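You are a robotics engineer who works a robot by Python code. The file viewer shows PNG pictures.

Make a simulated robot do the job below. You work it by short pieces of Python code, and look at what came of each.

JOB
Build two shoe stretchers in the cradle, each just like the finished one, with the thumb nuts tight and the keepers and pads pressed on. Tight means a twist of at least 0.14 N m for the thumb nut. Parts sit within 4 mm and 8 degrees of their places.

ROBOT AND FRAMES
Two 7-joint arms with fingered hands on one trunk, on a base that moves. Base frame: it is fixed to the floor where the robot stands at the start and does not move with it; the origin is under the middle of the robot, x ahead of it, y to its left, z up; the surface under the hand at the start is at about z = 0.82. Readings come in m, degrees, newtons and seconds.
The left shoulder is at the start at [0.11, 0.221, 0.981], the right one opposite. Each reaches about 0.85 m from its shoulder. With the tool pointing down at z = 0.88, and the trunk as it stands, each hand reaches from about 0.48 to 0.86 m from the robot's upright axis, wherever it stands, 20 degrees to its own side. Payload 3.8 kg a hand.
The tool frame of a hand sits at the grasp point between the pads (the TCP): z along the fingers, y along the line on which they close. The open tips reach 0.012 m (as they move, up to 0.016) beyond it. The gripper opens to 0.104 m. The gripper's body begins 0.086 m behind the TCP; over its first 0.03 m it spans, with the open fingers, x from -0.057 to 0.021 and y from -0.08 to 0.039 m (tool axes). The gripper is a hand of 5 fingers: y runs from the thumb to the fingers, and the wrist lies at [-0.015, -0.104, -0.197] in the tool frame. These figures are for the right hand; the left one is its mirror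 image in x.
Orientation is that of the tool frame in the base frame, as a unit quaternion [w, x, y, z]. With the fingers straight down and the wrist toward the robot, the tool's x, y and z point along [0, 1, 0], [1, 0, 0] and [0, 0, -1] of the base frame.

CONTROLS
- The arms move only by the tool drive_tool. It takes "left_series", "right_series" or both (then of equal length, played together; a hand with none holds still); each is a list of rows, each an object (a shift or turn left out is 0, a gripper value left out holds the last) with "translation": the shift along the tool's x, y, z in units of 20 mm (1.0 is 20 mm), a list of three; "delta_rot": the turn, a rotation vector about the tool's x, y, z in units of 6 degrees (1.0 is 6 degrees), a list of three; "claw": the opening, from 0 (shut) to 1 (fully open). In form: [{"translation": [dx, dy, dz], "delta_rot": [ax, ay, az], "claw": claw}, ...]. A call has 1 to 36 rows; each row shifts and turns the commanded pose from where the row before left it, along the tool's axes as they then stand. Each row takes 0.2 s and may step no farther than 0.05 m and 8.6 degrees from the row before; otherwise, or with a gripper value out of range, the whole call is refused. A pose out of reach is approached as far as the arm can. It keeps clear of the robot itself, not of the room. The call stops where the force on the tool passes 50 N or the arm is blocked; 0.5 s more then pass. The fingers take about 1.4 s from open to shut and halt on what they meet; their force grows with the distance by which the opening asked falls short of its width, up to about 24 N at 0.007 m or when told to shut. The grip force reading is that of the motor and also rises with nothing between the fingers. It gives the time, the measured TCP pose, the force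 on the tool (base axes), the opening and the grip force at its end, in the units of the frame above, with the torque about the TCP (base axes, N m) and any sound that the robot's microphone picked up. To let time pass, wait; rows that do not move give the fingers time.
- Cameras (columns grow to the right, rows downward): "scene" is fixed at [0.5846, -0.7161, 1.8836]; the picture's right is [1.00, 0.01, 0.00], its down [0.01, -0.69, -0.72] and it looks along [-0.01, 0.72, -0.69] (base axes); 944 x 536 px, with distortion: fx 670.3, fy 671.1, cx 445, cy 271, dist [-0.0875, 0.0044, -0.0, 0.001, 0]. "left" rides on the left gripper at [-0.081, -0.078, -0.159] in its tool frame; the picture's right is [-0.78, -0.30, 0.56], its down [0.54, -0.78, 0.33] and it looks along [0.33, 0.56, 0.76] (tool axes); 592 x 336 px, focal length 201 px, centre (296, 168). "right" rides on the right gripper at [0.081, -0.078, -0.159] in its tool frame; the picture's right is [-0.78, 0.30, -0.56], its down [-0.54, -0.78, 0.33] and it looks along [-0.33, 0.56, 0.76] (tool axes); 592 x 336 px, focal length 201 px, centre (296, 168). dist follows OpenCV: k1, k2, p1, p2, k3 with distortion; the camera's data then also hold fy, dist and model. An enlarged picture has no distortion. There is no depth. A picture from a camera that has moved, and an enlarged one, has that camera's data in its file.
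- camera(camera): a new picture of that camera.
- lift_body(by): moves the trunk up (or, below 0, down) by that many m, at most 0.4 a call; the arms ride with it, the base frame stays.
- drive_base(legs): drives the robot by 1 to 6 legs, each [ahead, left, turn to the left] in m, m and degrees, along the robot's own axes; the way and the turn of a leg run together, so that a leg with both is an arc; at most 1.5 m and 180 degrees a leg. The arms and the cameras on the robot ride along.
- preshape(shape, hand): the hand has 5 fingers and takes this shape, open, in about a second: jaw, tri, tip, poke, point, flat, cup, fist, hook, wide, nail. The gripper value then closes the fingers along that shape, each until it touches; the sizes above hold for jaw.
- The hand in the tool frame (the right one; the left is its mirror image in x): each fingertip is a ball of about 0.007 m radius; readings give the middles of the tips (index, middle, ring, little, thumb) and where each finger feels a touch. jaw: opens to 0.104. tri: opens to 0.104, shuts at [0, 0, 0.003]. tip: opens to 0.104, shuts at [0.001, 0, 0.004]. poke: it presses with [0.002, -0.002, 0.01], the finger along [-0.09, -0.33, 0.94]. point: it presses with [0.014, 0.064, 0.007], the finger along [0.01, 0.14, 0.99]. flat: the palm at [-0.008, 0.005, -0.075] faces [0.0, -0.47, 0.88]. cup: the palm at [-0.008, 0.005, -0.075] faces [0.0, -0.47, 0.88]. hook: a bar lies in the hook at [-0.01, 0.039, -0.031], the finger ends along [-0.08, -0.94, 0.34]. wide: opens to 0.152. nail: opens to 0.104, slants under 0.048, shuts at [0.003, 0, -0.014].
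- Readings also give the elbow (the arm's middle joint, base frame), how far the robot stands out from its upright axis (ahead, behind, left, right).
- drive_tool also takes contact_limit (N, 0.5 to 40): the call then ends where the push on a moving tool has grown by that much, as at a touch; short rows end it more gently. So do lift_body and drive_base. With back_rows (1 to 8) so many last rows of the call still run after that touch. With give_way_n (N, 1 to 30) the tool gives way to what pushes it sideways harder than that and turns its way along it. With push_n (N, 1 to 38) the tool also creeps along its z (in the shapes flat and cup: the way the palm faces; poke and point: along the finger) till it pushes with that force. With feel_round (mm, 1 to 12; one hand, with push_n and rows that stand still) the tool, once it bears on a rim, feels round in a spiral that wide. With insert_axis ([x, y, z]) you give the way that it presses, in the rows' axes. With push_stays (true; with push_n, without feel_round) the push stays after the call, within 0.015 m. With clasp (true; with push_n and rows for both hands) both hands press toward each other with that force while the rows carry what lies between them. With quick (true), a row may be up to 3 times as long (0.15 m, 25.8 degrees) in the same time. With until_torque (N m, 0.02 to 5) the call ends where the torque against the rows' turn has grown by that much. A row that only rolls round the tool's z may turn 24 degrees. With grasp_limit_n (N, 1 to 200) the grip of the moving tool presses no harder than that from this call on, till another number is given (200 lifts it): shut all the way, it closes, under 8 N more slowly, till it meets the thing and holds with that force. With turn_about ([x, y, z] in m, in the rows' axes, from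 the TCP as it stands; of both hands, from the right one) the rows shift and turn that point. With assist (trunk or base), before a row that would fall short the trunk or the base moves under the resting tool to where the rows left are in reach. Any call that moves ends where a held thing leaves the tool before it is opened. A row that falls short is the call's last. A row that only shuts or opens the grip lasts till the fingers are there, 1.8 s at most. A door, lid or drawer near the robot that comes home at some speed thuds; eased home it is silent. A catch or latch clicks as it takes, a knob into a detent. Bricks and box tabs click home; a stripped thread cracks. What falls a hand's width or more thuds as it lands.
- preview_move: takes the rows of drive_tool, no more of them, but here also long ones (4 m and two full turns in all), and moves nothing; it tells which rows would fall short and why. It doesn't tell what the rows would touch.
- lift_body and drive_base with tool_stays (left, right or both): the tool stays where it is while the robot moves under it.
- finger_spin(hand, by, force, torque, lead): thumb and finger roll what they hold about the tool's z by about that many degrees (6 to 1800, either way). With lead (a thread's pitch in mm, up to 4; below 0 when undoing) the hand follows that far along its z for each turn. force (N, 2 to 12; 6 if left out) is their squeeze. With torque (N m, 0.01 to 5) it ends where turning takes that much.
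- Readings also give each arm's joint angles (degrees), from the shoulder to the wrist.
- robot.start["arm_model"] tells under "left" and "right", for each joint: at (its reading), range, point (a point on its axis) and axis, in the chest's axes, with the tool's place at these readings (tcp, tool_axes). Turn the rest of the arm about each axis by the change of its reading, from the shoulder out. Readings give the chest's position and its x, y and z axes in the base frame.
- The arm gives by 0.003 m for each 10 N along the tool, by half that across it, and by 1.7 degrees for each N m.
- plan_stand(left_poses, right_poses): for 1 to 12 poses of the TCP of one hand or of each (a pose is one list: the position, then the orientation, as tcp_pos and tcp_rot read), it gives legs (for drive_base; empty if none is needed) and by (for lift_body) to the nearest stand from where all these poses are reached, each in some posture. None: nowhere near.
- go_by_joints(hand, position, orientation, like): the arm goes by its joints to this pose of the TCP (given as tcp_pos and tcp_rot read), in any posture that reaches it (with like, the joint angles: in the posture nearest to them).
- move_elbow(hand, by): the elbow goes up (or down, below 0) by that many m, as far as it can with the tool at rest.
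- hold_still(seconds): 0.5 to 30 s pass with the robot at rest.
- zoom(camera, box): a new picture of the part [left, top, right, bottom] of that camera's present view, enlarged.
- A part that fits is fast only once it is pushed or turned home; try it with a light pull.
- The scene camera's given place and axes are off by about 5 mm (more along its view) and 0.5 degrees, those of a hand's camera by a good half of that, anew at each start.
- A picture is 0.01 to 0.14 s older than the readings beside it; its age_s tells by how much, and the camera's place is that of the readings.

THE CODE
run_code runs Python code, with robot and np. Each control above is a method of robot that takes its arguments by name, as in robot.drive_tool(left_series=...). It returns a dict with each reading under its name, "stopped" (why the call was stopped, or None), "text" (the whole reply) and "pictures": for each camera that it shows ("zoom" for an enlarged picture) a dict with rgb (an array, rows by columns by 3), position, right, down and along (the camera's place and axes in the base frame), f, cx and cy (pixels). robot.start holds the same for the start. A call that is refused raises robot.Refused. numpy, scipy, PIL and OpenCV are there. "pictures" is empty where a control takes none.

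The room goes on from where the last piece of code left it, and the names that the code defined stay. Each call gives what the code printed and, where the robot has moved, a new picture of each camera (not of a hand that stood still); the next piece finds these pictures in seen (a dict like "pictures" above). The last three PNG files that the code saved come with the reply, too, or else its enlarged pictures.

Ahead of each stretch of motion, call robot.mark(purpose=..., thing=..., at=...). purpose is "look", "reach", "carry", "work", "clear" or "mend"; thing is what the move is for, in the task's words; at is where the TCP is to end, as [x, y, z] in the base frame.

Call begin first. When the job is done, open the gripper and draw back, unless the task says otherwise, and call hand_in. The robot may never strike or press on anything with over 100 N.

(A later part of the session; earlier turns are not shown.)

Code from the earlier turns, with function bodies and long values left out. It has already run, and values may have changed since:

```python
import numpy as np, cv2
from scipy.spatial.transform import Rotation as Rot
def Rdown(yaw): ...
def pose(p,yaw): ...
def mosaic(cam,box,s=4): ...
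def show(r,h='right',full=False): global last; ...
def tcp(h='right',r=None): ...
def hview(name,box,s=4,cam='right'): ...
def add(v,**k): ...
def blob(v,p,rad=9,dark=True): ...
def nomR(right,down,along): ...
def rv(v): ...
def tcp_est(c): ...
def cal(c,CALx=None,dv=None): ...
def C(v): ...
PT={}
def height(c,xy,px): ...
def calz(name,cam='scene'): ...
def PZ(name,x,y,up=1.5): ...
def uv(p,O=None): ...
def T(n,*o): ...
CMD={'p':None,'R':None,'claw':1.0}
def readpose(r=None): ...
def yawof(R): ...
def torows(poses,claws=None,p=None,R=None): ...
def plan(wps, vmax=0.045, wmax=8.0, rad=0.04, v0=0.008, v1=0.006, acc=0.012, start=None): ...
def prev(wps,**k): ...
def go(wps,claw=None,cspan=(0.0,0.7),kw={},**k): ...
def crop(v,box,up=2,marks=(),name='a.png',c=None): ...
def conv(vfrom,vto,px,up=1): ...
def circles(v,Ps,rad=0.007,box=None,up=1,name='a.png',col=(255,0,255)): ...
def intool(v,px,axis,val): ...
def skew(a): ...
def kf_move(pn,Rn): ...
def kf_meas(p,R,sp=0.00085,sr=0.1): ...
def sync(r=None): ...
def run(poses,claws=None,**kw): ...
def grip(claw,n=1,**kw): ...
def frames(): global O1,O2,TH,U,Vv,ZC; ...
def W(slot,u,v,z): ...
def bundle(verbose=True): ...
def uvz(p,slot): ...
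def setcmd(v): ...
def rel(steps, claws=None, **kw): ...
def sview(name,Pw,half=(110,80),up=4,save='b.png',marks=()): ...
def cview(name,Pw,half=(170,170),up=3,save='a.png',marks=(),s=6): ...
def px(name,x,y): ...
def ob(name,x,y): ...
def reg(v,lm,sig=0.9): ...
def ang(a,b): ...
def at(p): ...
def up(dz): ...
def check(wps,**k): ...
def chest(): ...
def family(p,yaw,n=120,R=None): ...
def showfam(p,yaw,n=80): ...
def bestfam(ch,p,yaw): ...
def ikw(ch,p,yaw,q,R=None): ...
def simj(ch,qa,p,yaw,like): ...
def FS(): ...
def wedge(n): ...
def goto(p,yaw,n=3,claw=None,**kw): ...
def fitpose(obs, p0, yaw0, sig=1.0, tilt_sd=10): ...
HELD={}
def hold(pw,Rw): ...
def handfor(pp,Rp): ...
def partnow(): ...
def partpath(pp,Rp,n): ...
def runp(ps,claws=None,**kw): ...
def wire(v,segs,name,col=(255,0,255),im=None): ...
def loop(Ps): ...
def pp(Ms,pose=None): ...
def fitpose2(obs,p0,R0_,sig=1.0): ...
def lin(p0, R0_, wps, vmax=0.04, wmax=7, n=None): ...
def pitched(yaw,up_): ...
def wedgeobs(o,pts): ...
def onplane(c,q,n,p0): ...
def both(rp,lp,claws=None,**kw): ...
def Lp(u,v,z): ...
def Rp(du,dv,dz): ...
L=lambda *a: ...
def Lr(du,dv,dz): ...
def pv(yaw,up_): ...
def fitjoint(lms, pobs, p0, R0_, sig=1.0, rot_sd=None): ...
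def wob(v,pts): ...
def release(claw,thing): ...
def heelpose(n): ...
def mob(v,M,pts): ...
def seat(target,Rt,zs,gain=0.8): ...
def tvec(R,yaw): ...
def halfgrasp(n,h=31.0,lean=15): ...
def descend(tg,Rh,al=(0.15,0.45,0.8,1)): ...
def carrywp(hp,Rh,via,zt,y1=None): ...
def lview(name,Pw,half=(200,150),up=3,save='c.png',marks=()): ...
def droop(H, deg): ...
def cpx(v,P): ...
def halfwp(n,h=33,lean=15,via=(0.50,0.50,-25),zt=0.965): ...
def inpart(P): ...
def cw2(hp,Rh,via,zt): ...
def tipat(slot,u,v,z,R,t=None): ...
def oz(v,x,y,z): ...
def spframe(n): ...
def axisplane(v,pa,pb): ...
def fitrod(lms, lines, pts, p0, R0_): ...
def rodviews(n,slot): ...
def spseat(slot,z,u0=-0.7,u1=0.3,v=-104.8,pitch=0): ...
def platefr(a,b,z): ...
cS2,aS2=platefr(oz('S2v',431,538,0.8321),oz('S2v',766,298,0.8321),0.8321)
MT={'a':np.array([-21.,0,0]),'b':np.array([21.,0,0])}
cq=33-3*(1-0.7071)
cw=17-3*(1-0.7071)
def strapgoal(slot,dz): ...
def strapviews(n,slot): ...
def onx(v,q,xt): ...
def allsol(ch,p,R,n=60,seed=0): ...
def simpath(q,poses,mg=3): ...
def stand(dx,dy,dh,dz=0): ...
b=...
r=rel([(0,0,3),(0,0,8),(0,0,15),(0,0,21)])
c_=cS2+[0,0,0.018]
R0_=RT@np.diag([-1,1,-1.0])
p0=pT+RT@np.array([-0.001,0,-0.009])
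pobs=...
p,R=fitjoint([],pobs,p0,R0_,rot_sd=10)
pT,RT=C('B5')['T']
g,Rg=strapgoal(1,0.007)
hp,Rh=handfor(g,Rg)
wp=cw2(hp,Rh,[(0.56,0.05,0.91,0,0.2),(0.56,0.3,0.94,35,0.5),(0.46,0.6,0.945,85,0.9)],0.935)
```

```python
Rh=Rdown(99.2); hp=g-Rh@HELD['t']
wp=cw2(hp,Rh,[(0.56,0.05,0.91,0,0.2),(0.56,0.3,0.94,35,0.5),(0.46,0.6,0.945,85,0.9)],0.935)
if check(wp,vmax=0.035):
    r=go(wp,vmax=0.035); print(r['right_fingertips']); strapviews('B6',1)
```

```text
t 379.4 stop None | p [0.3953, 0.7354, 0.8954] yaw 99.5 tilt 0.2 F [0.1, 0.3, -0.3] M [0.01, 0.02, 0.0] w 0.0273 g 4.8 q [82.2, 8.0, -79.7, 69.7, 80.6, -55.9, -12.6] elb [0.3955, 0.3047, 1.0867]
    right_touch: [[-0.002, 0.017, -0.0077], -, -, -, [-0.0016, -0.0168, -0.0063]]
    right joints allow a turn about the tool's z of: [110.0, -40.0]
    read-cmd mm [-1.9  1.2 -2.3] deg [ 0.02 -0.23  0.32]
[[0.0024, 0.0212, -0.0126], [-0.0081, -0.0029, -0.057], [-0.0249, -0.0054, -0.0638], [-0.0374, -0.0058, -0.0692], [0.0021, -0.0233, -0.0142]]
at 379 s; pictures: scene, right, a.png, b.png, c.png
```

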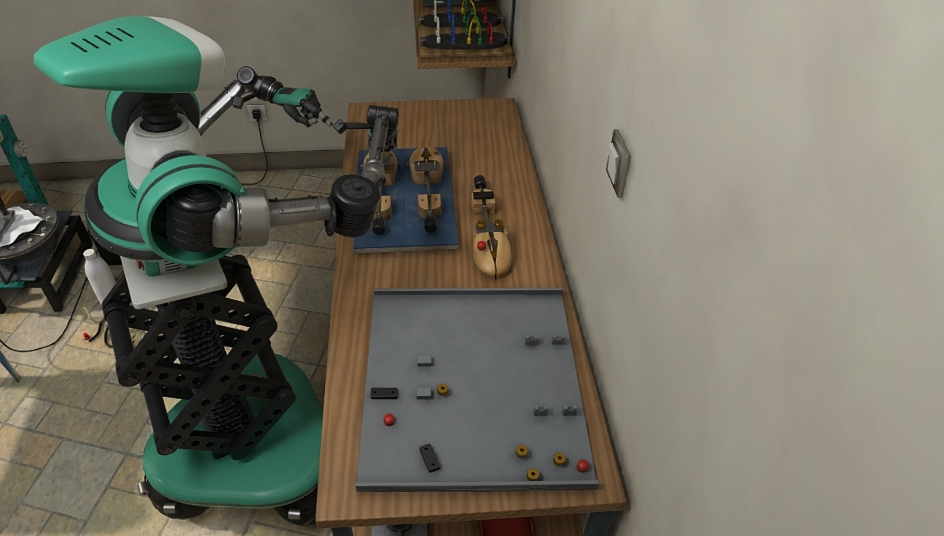

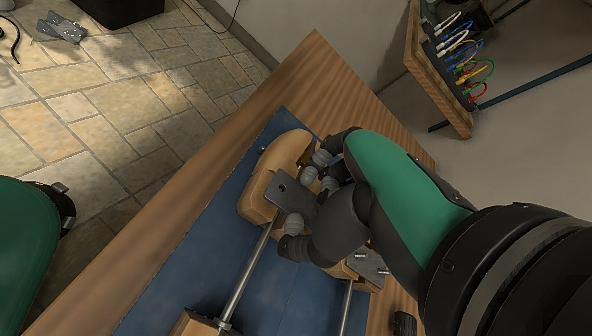

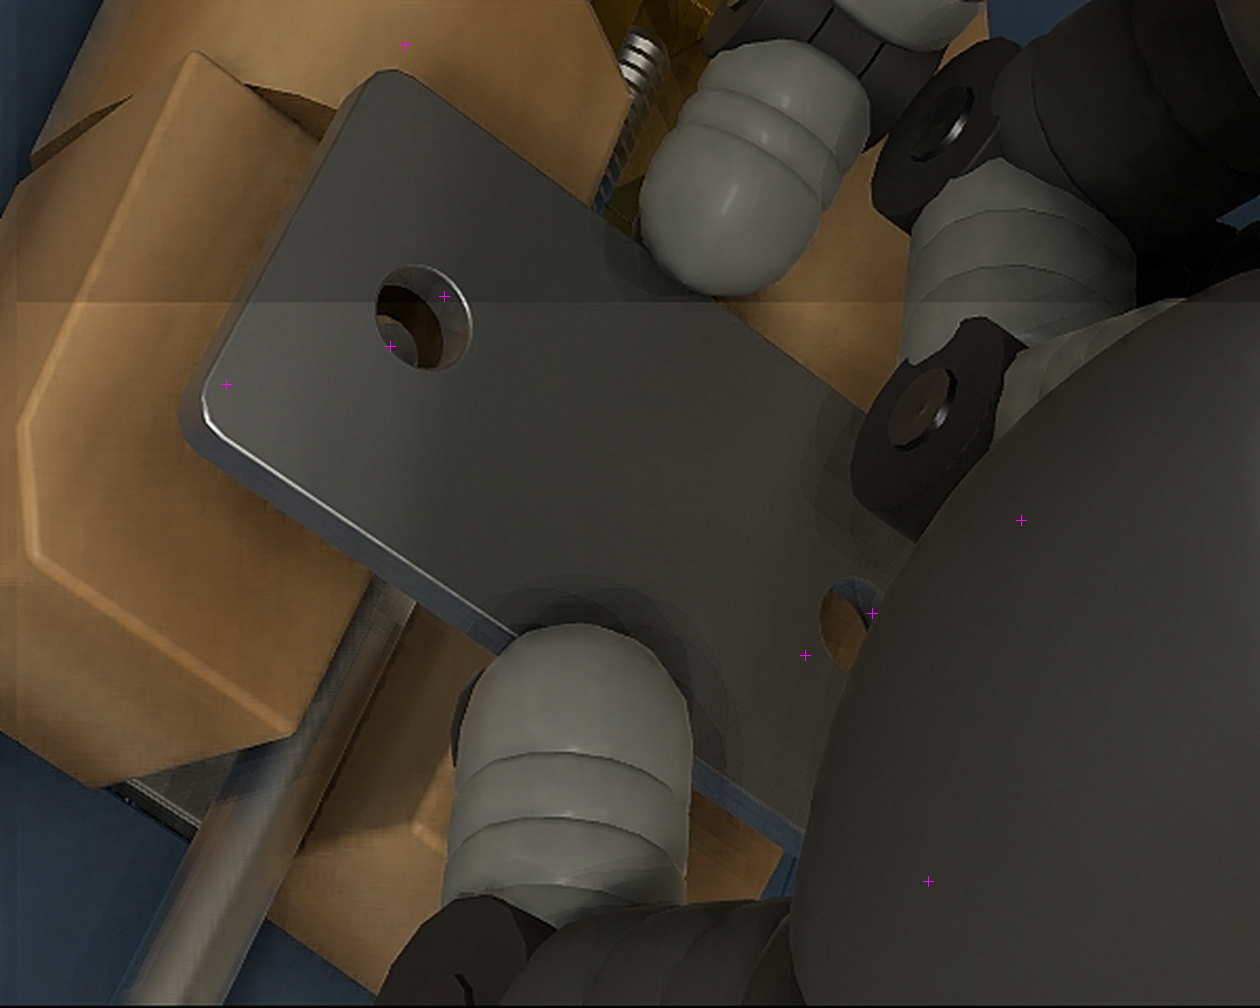

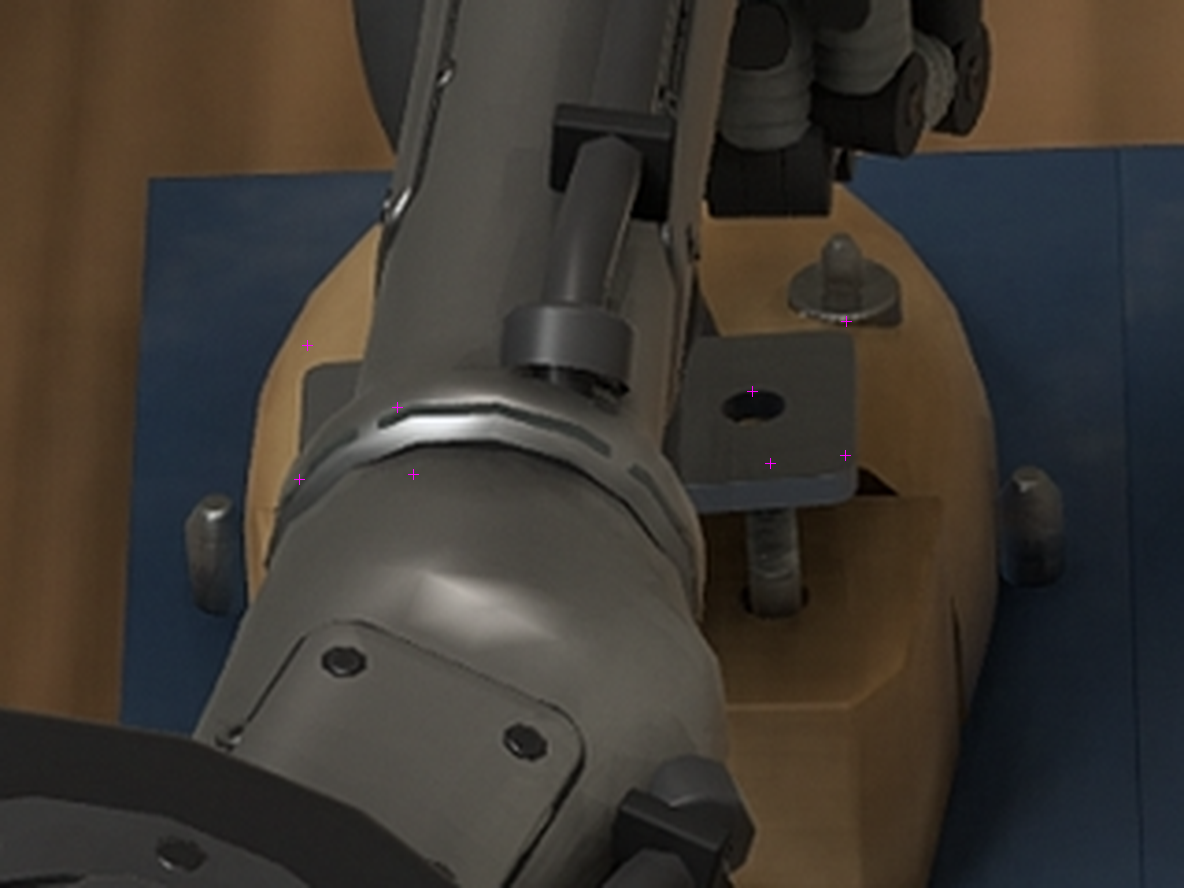

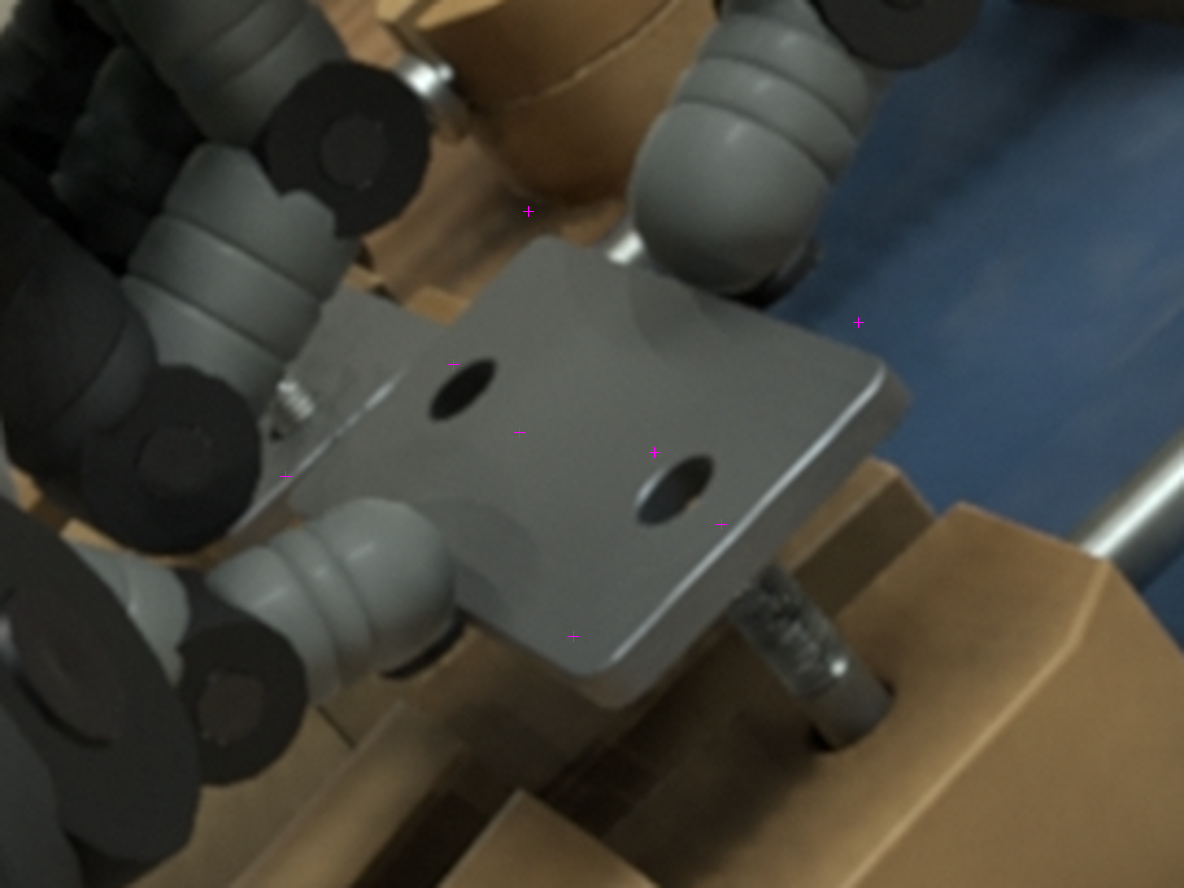

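```python
p0,R0_=partnow()
bW=np.r_[PT['t1W'][:2],ZC+0.0377]
print(cpx('B6l',bW),cpx('B6s',np.r_[PT['t1E'][:2],ZC+0.0377]))
lms=[('B6','t1W',(392,347))]
pobs=[('B6',MT['a'],(424,317)),('B6',MT['b'],(859,627)),('B6',(-cq,cw,0),(378,74)),('B6',(-cq,-cw,0),(205,412)),
      ('B6s',MT['b'],(753,407)),('B6s',(cq,cw,0),(850,335)),('B6s',(cq,-cw,0),(852,470)),('B6s',(-cq,cw,0),(307,368)),
      ('B6l',MT['a'],(675,490)),('B6l',MT['b'],(463,390)),('B6l',(-cq,-cw,0),(880,368)),('B6l',(-cq,cw,0),(597,672)),('B6l',(cq,-cw,0),(545,238)),('B6l',(cq,cw,0),(290,507))]
p,R=fitjoint(lms,pobs,p0,R0_)
print(uvz(p,1),[uvz(q,1) for q in pp([MT['a'],MT['b']],(p,R))],uvz(PT['t1W'],1),uvz(PT['t1E'],1)); print(cpx('B6l',bW))
```

```text
(np.float64(861.0), np.float64(696.0)) (np.float64(780.0), np.float64(599.0))
res [0.6 1.3 0.9 2.4 0.3 0.7 0.4 0.7 1.5 0.3 0.8 1.3 0.9 2.4 1.5] sd [0.1 0.3 0.3] [0.4 0.2 0.2] dv [array([-0.1,  0.1, -0.1]), array([ 0. , -1.1,  0.5])] rot [-4.6 -2.2  0.3]
[-1.7  0.6 63.8] [array([-22.7,   0.5,  63. ]), array([19.2,  0.8, 64.6])] [-21.7   0.4  57.1] [20.6  0.2 57.1]
(np.float64(855.0), np.float64(712.0))
at 379 s; pictures: none, as the robot has not moved
```

```python
setcmd('B6'); hold(p,R)
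r=rel([(0.9,-0.2,-1.2,-0.4),(0.9,-0.2,-3.5,-0.4),(0.9,-0.2,-6,-0.4),(0.9,-0.2,-9,-0.4),(0.9,-0.2,-11,-0.4)],contact_limit=3)
strapviews('B7',1)
```

```text
t 380.7 stop None | p [0.3966, 0.7338, 0.885] yaw 98.9 tilt 0.3 F [0.2, 0.1, -0.7] M [-0.03, 0.01, 0.01] w 0.0273 g 4.7 q [81.3, 8.0, -80.1, 69.4, 79.7, -55.0, -12.4] elb [0.3923, 0.3063, 1.0824]
    right_touch: [[-0.0018, 0.0165, -0.0074], -, -, -, [-0.0023, -0.0175, -0.0077]]
    right joints allow a turn about the tool's z of: [110.0, -40.0]
    read-cmd mm [ 0.1 -0.2  0.7] deg [ 0.13 -0.06 -0.12]
at 381 s; pictures: scene, right, a.png, b.png, c.png
```

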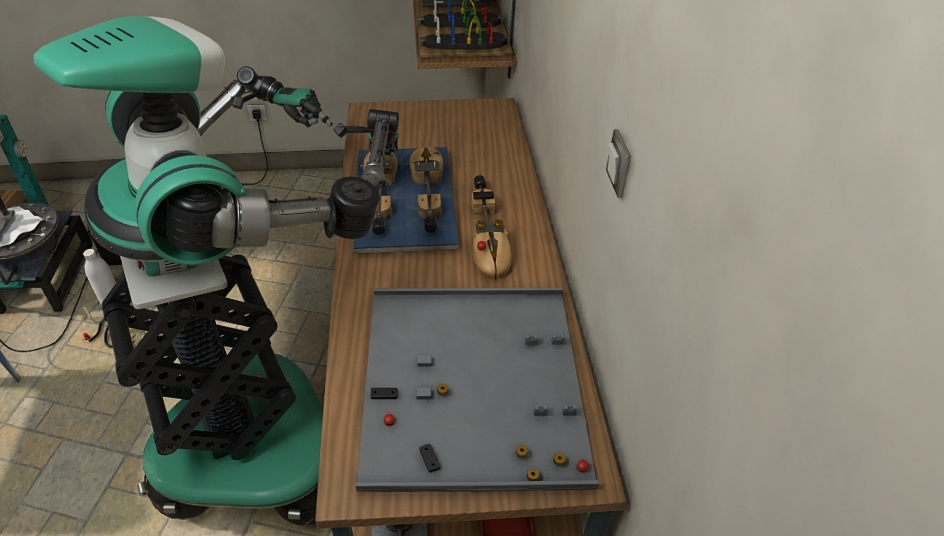

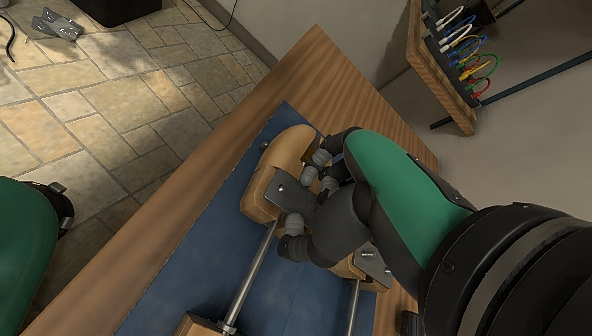

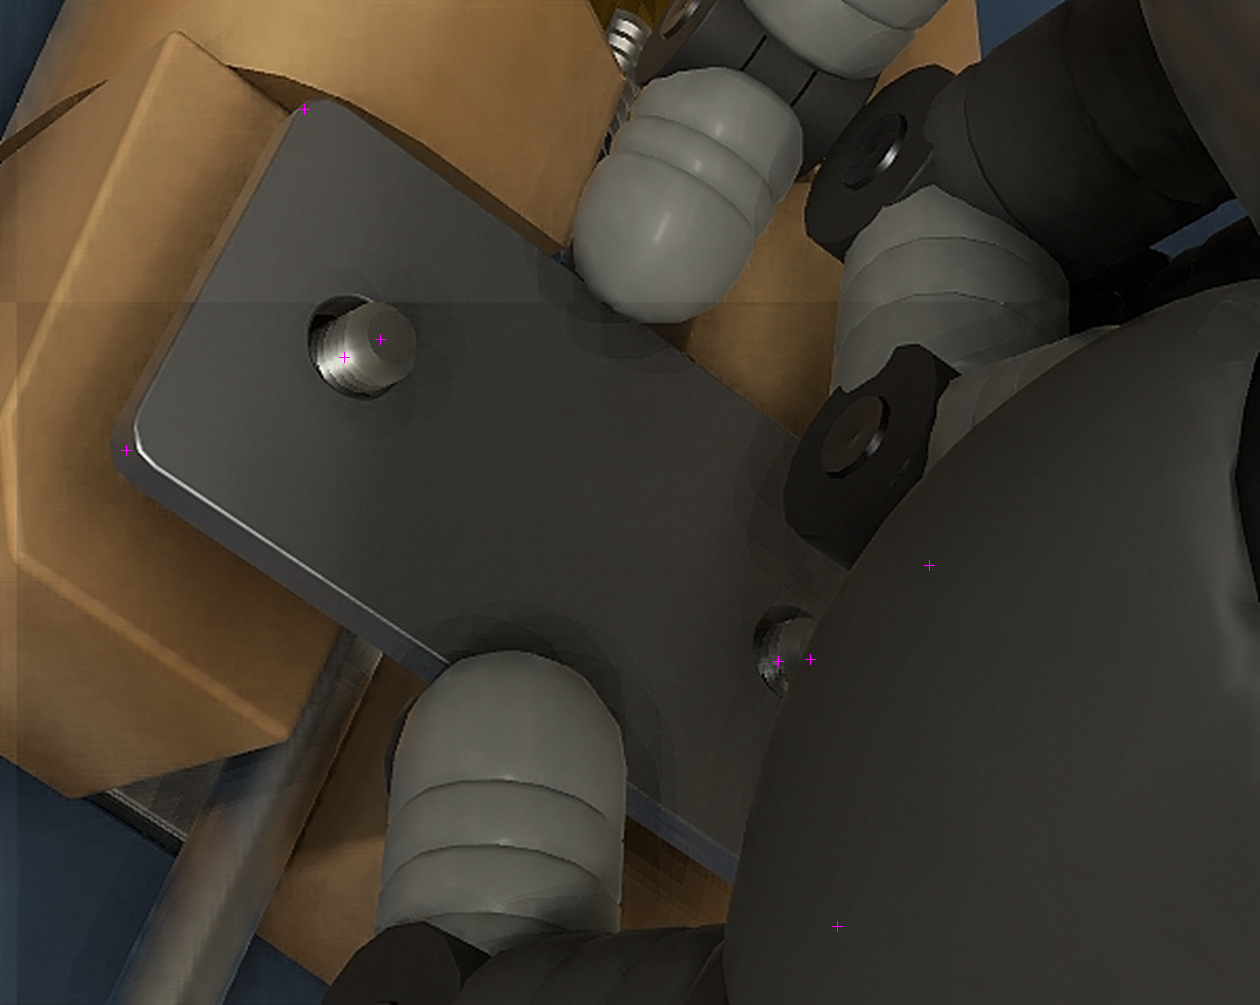

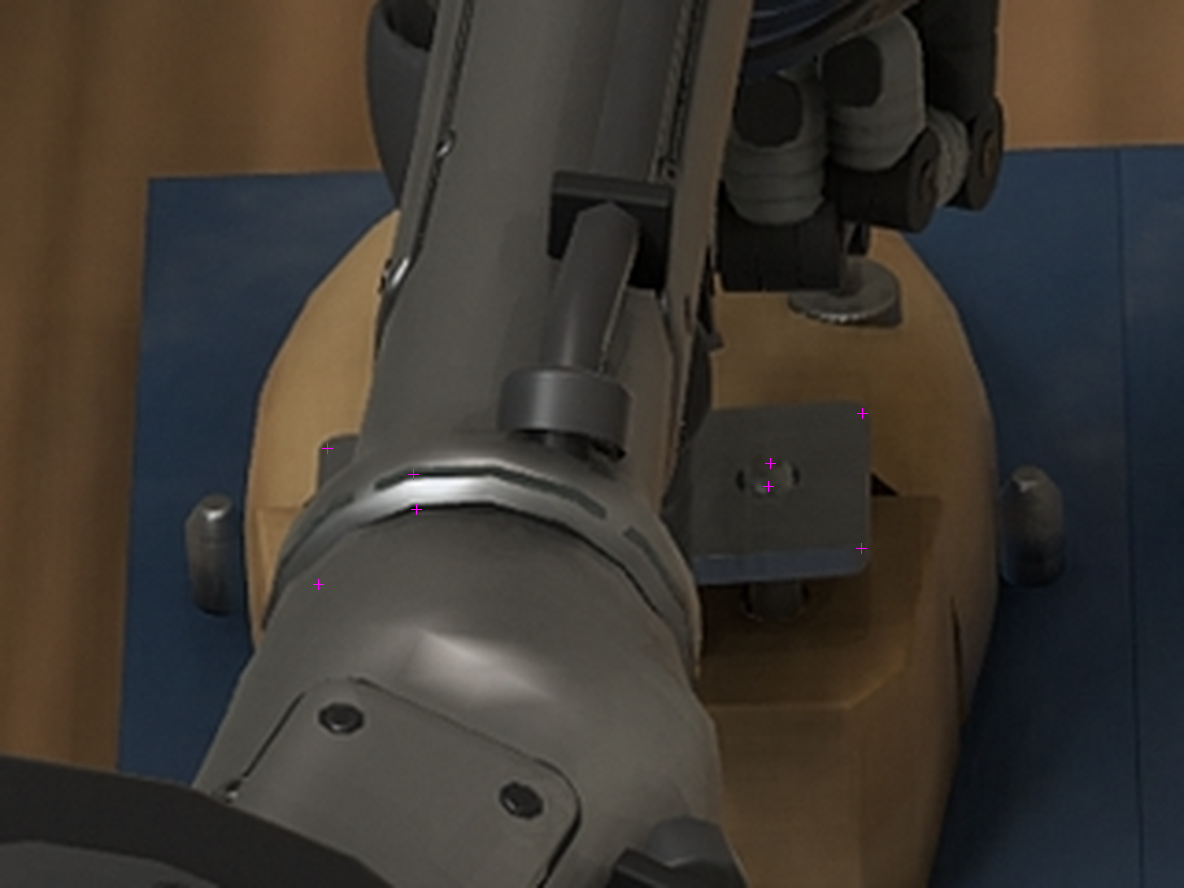

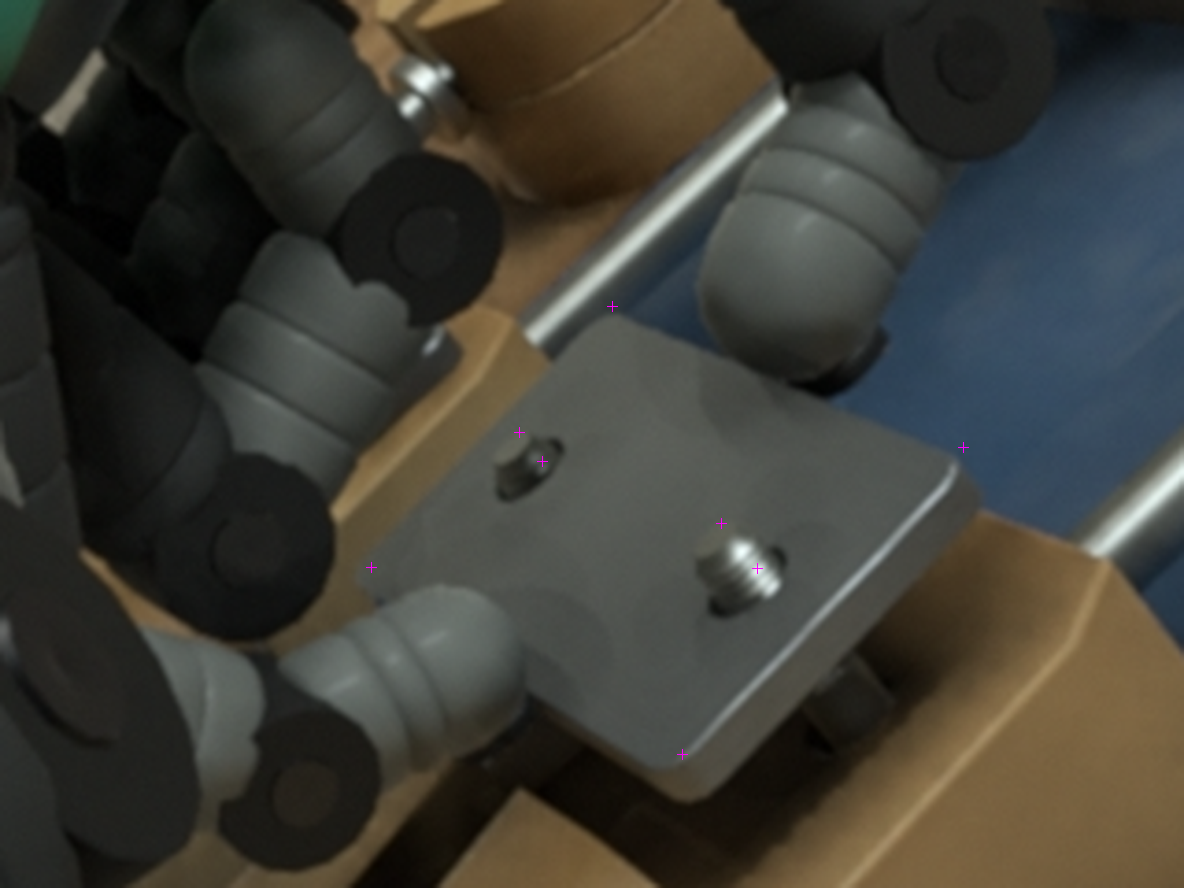

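```python
ok=release(0.40,'second strap')
strapviews('B8',1)
```

```text
t 382.2 stop None | p [0.3967, 0.7333, 0.8848] yaw 98.9 tilt 0.3 F [0.3, 0.8, 0.1] M [-0.01, 0.02, 0.02] w 0.0422 g 0.1 q [81.2, 8.1, -80.1, 69.5, 79.7, -55.0, -12.4] elb [0.3923, 0.3063, 1.0824]
    left_mean force: [-0.04, 0.06, -0.04]
    right_mean force: [-0.11, -0.07, -0.16]
    right joints allow a turn about the tool's z of: [110.0, -40.0]
at 382 s; pictures: scene, right, a.png, b.png, c.png
```

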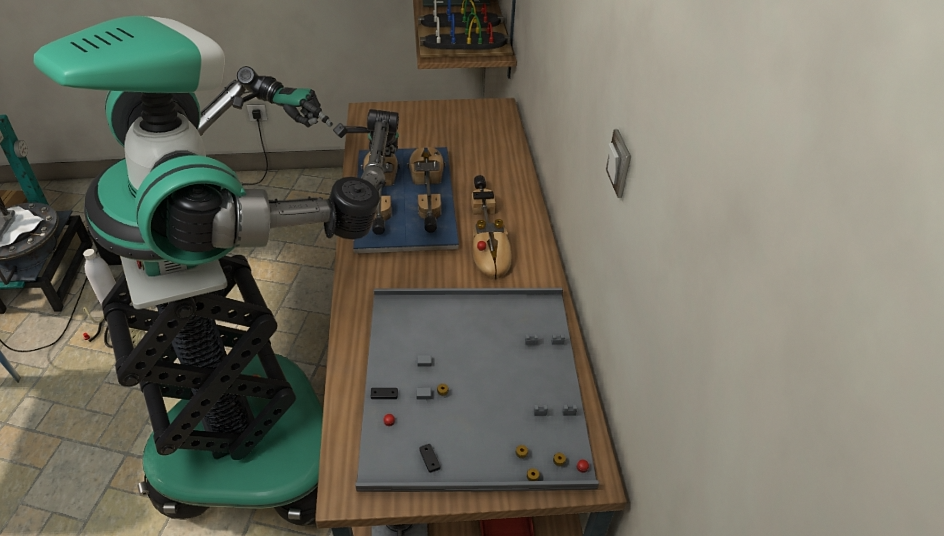

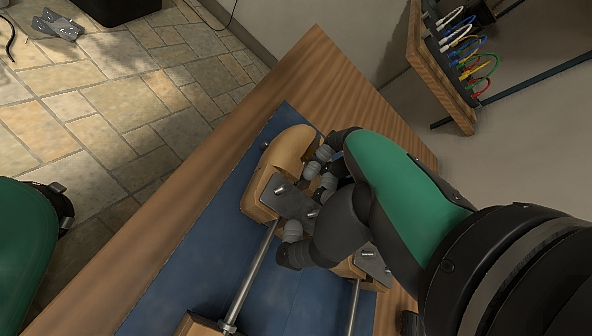

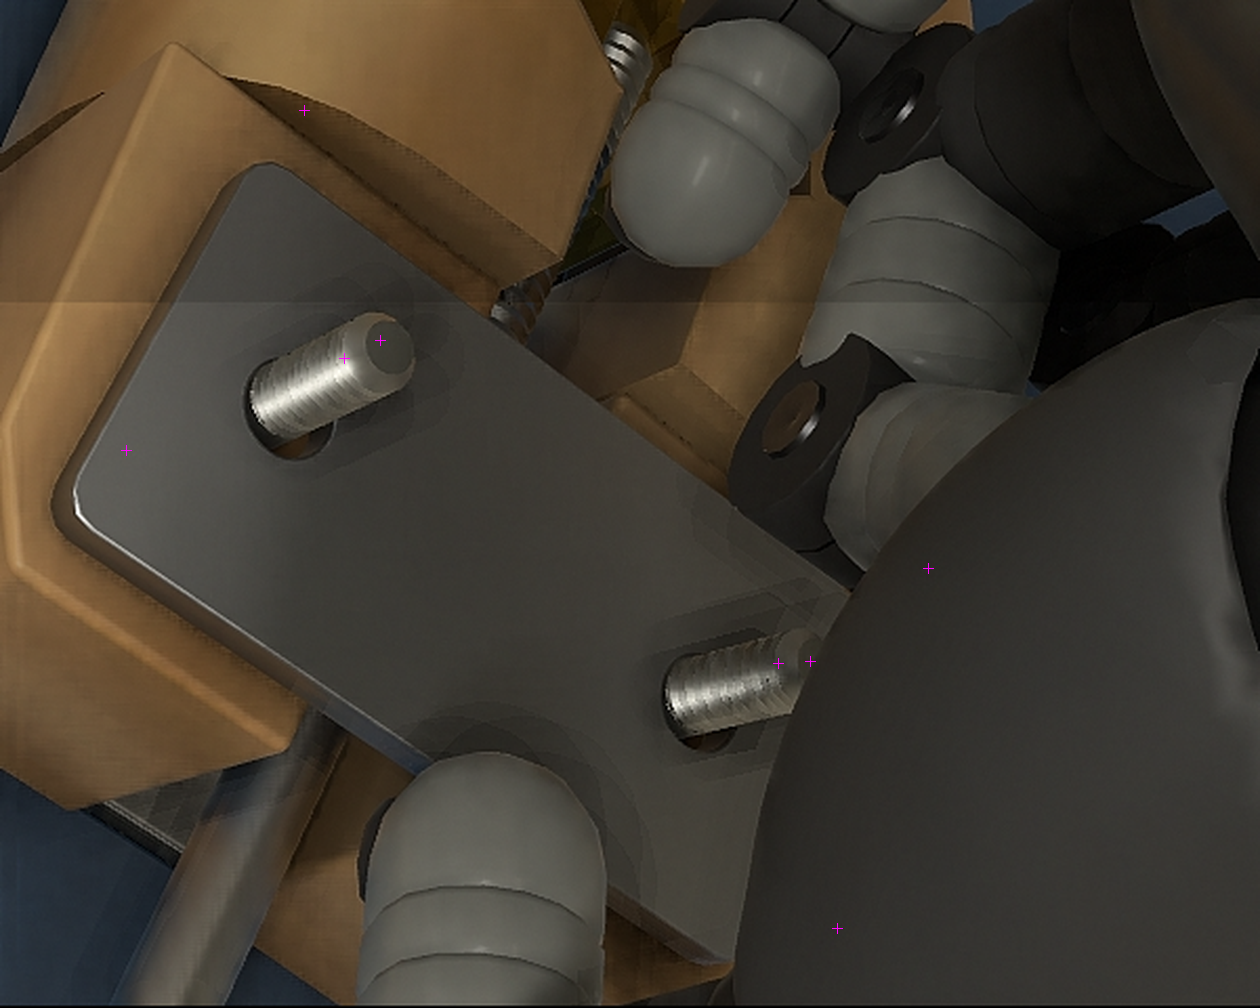

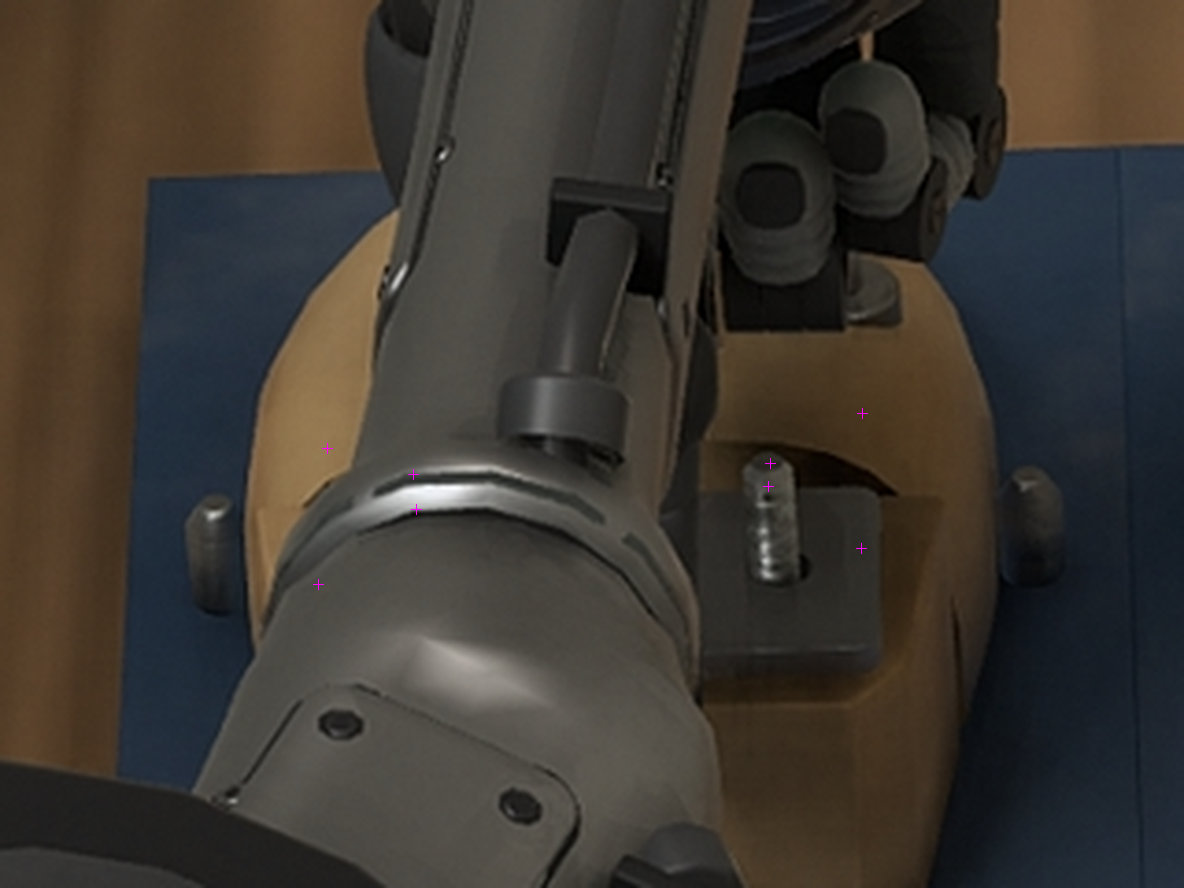

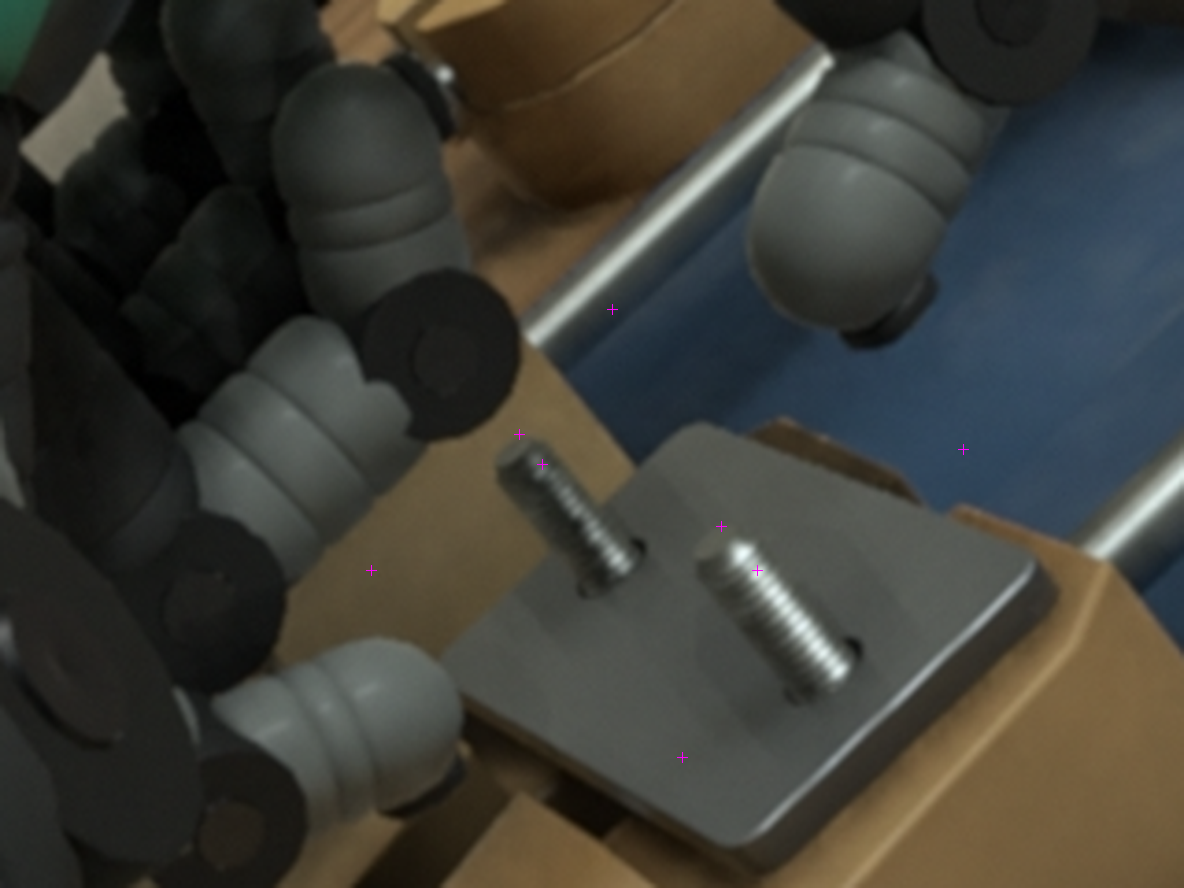

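```python
ch=chest()
for k,p_,ys in [('n1',PT['n1'],(45,60,75,90)),('n2',PT['n2'],(-20,0,20,40,60)),('n3',PT['n3'],(-30,-15,0,15,30)),('n4',PT['n4'],(-30,-15,0,15,30)),('t2E',PT['t2E'],(55,65,75,90)),('t2W',PT['t2W'],(40,55,65,75)),('t1E',PT['t1E'],(30,55,75))]:
    print(k,p_.round(4),[(y,None if (b:=bestfam(ch,p_,y)) is None else round(b[0])) for y in ys])
sview('NS',(PT['n2']+PT['n3']+PT['n4'])/3+[0.025,0,0],(300,170),2.2,'a.png',marks=[PT['n2'],PT['n3'],PT['n4']])
sview('FS_',(PT['fnW']+PT['fnE'])/2,(150,110),4,'b.png',marks=[PT['fnW'],PT['fnE']])
print(PT['fnW'],PT['fnE'])
for y in (395,): print(height('N1',px('N1',1215-780,537),px('N1',1213-780,615),0.8281) if False else '')
```

```text
n1 [0.5728 0.0567 0.8439] [(45, 37), (60, 36), (75, 32), (90, 29)]
n2 [ 0.7158 -0.0784  0.8439] [(-20, 33), (0, 32), (20, 26), (40, 18), (60, None)]
n3 [ 0.7817 -0.094   0.8439] [(-30, 36), (-15, 32), (0, 13), (15, None), (30, None)]
n4 [ 0.7319 -0.1255  0.8439] [(-30, 33), (-15, 31), (0, 28), (15, 18), (30, None)]
t2E [0.5437 0.7443 0.897 ] [(55, 23), (65, 23), (75, 22), (90, None)]
t2W [0.5017 0.7413 0.897 ] [(40, 25), (55, 27), (65, 28), (75, 28)]
t1E [0.4189 0.7357 0.897 ] [(30, 22), (55, 29), (75, 32)]
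[0.6586 0.5115 0.8828] [0.7003 0.5146 0.8829]

at 382 s; pictures: a.png, b.png
```

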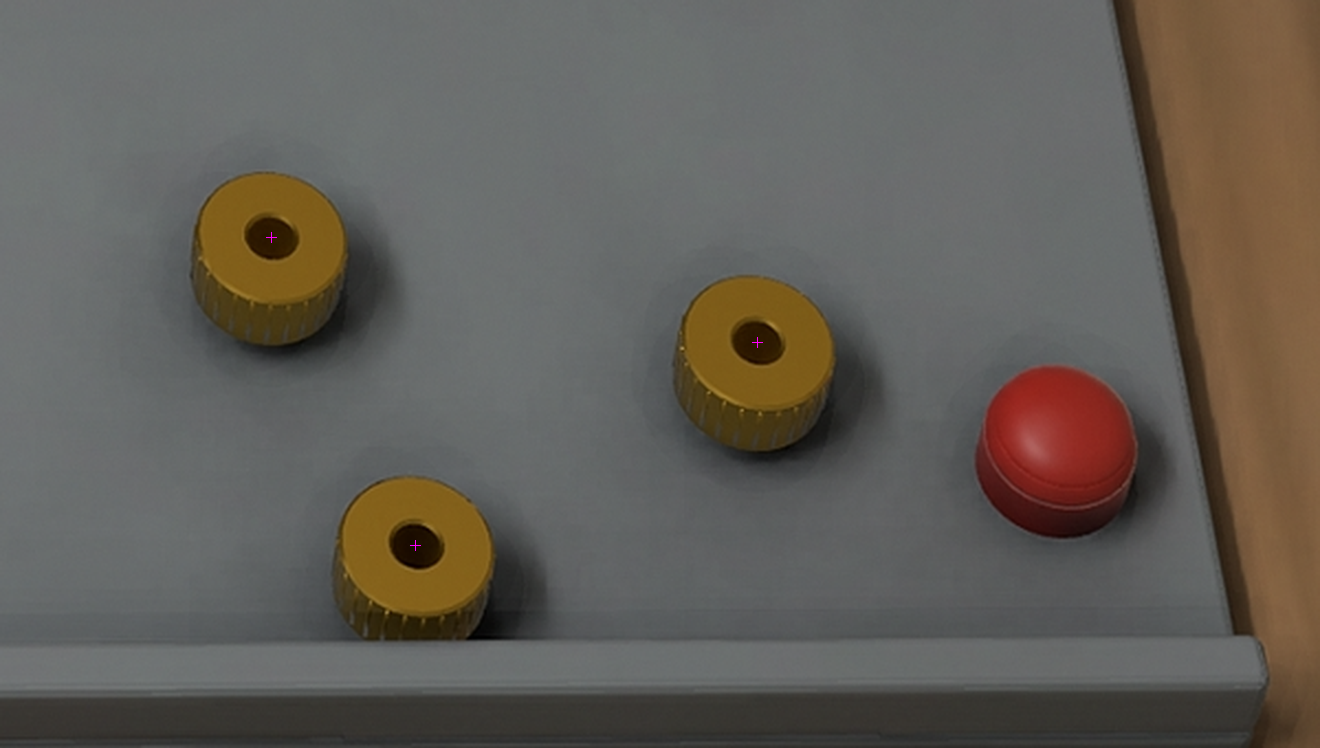

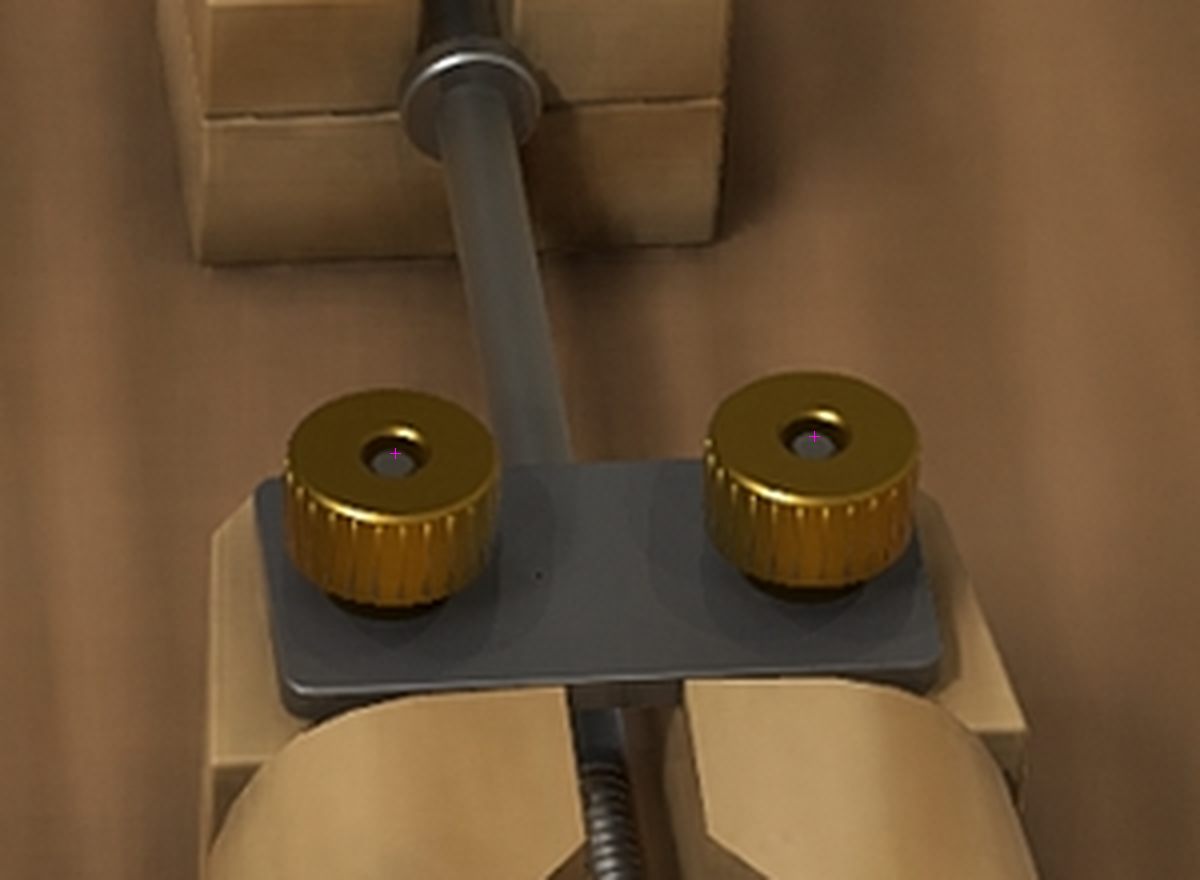

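```python
YN=72; tN=PT['n1'].copy(); tN[2]=0.8435
wp=[(CMD['p']+[0,0,0.05],99),(np.array([0.50,0.52,0.95]),88),(np.array([0.57,0.22,0.93]),76),(np.r_[tN[:2],0.895],YN)]
if check(wp):
    robot.mark(purpose='reach',thing='first thumb nut',at=at(tN))
    r=go(wp)
    if not r['stopped']:
        r=robot.preshape(shape='tip',hand='right'); show(r); CMD['claw']=1.0; print(r['right_fingertips'])
        cview('C1',PT['n1'],(200,160),3,'a.png',marks=[PT['n1']])
```

```text
t 386.9 stop None | p [0.5707, 0.0563, 0.8974] yaw 71.9 tilt 0.3 F [-0.4, -0.4, -0.2] M [0.01, -0.02, 0.05] w 0.0422 g 0.1 q [72.2, 105.8, -82.4, 91.5, 133.2, -57.3, -73.6] elb [0.2402, -0.0995, 1.1856]
    right joints allow a turn about the tool's z of: [40.0, -120.0]
    read-cmd mm [-2.1 -0.4  2.4] deg [-0.24 -0.08 -0.06]
t 387.8 stop None | p [0.5708, 0.0565, 0.8975] yaw 71.9 tilt 0.3 F [-0.3, 0.2, -0.1] M [0.01, -0.03, 0.01] w 0.0928 g 0.1 q [72.2, 105.7, -82.3, 91.5, 133.2, -57.3, -73.5] elb [0.2402, -0.0995, 1.1856]
[[0.0004, 0.0559, 0.0026], [-0.0078, -0.0044, -0.047], [-0.0257, -0.0069, -0.0548], [-0.0365, -0.0077, -0.0619], [0.0004, -0.0574, 0.003]]
at 389 s; pictures: scene, right, a.png
```

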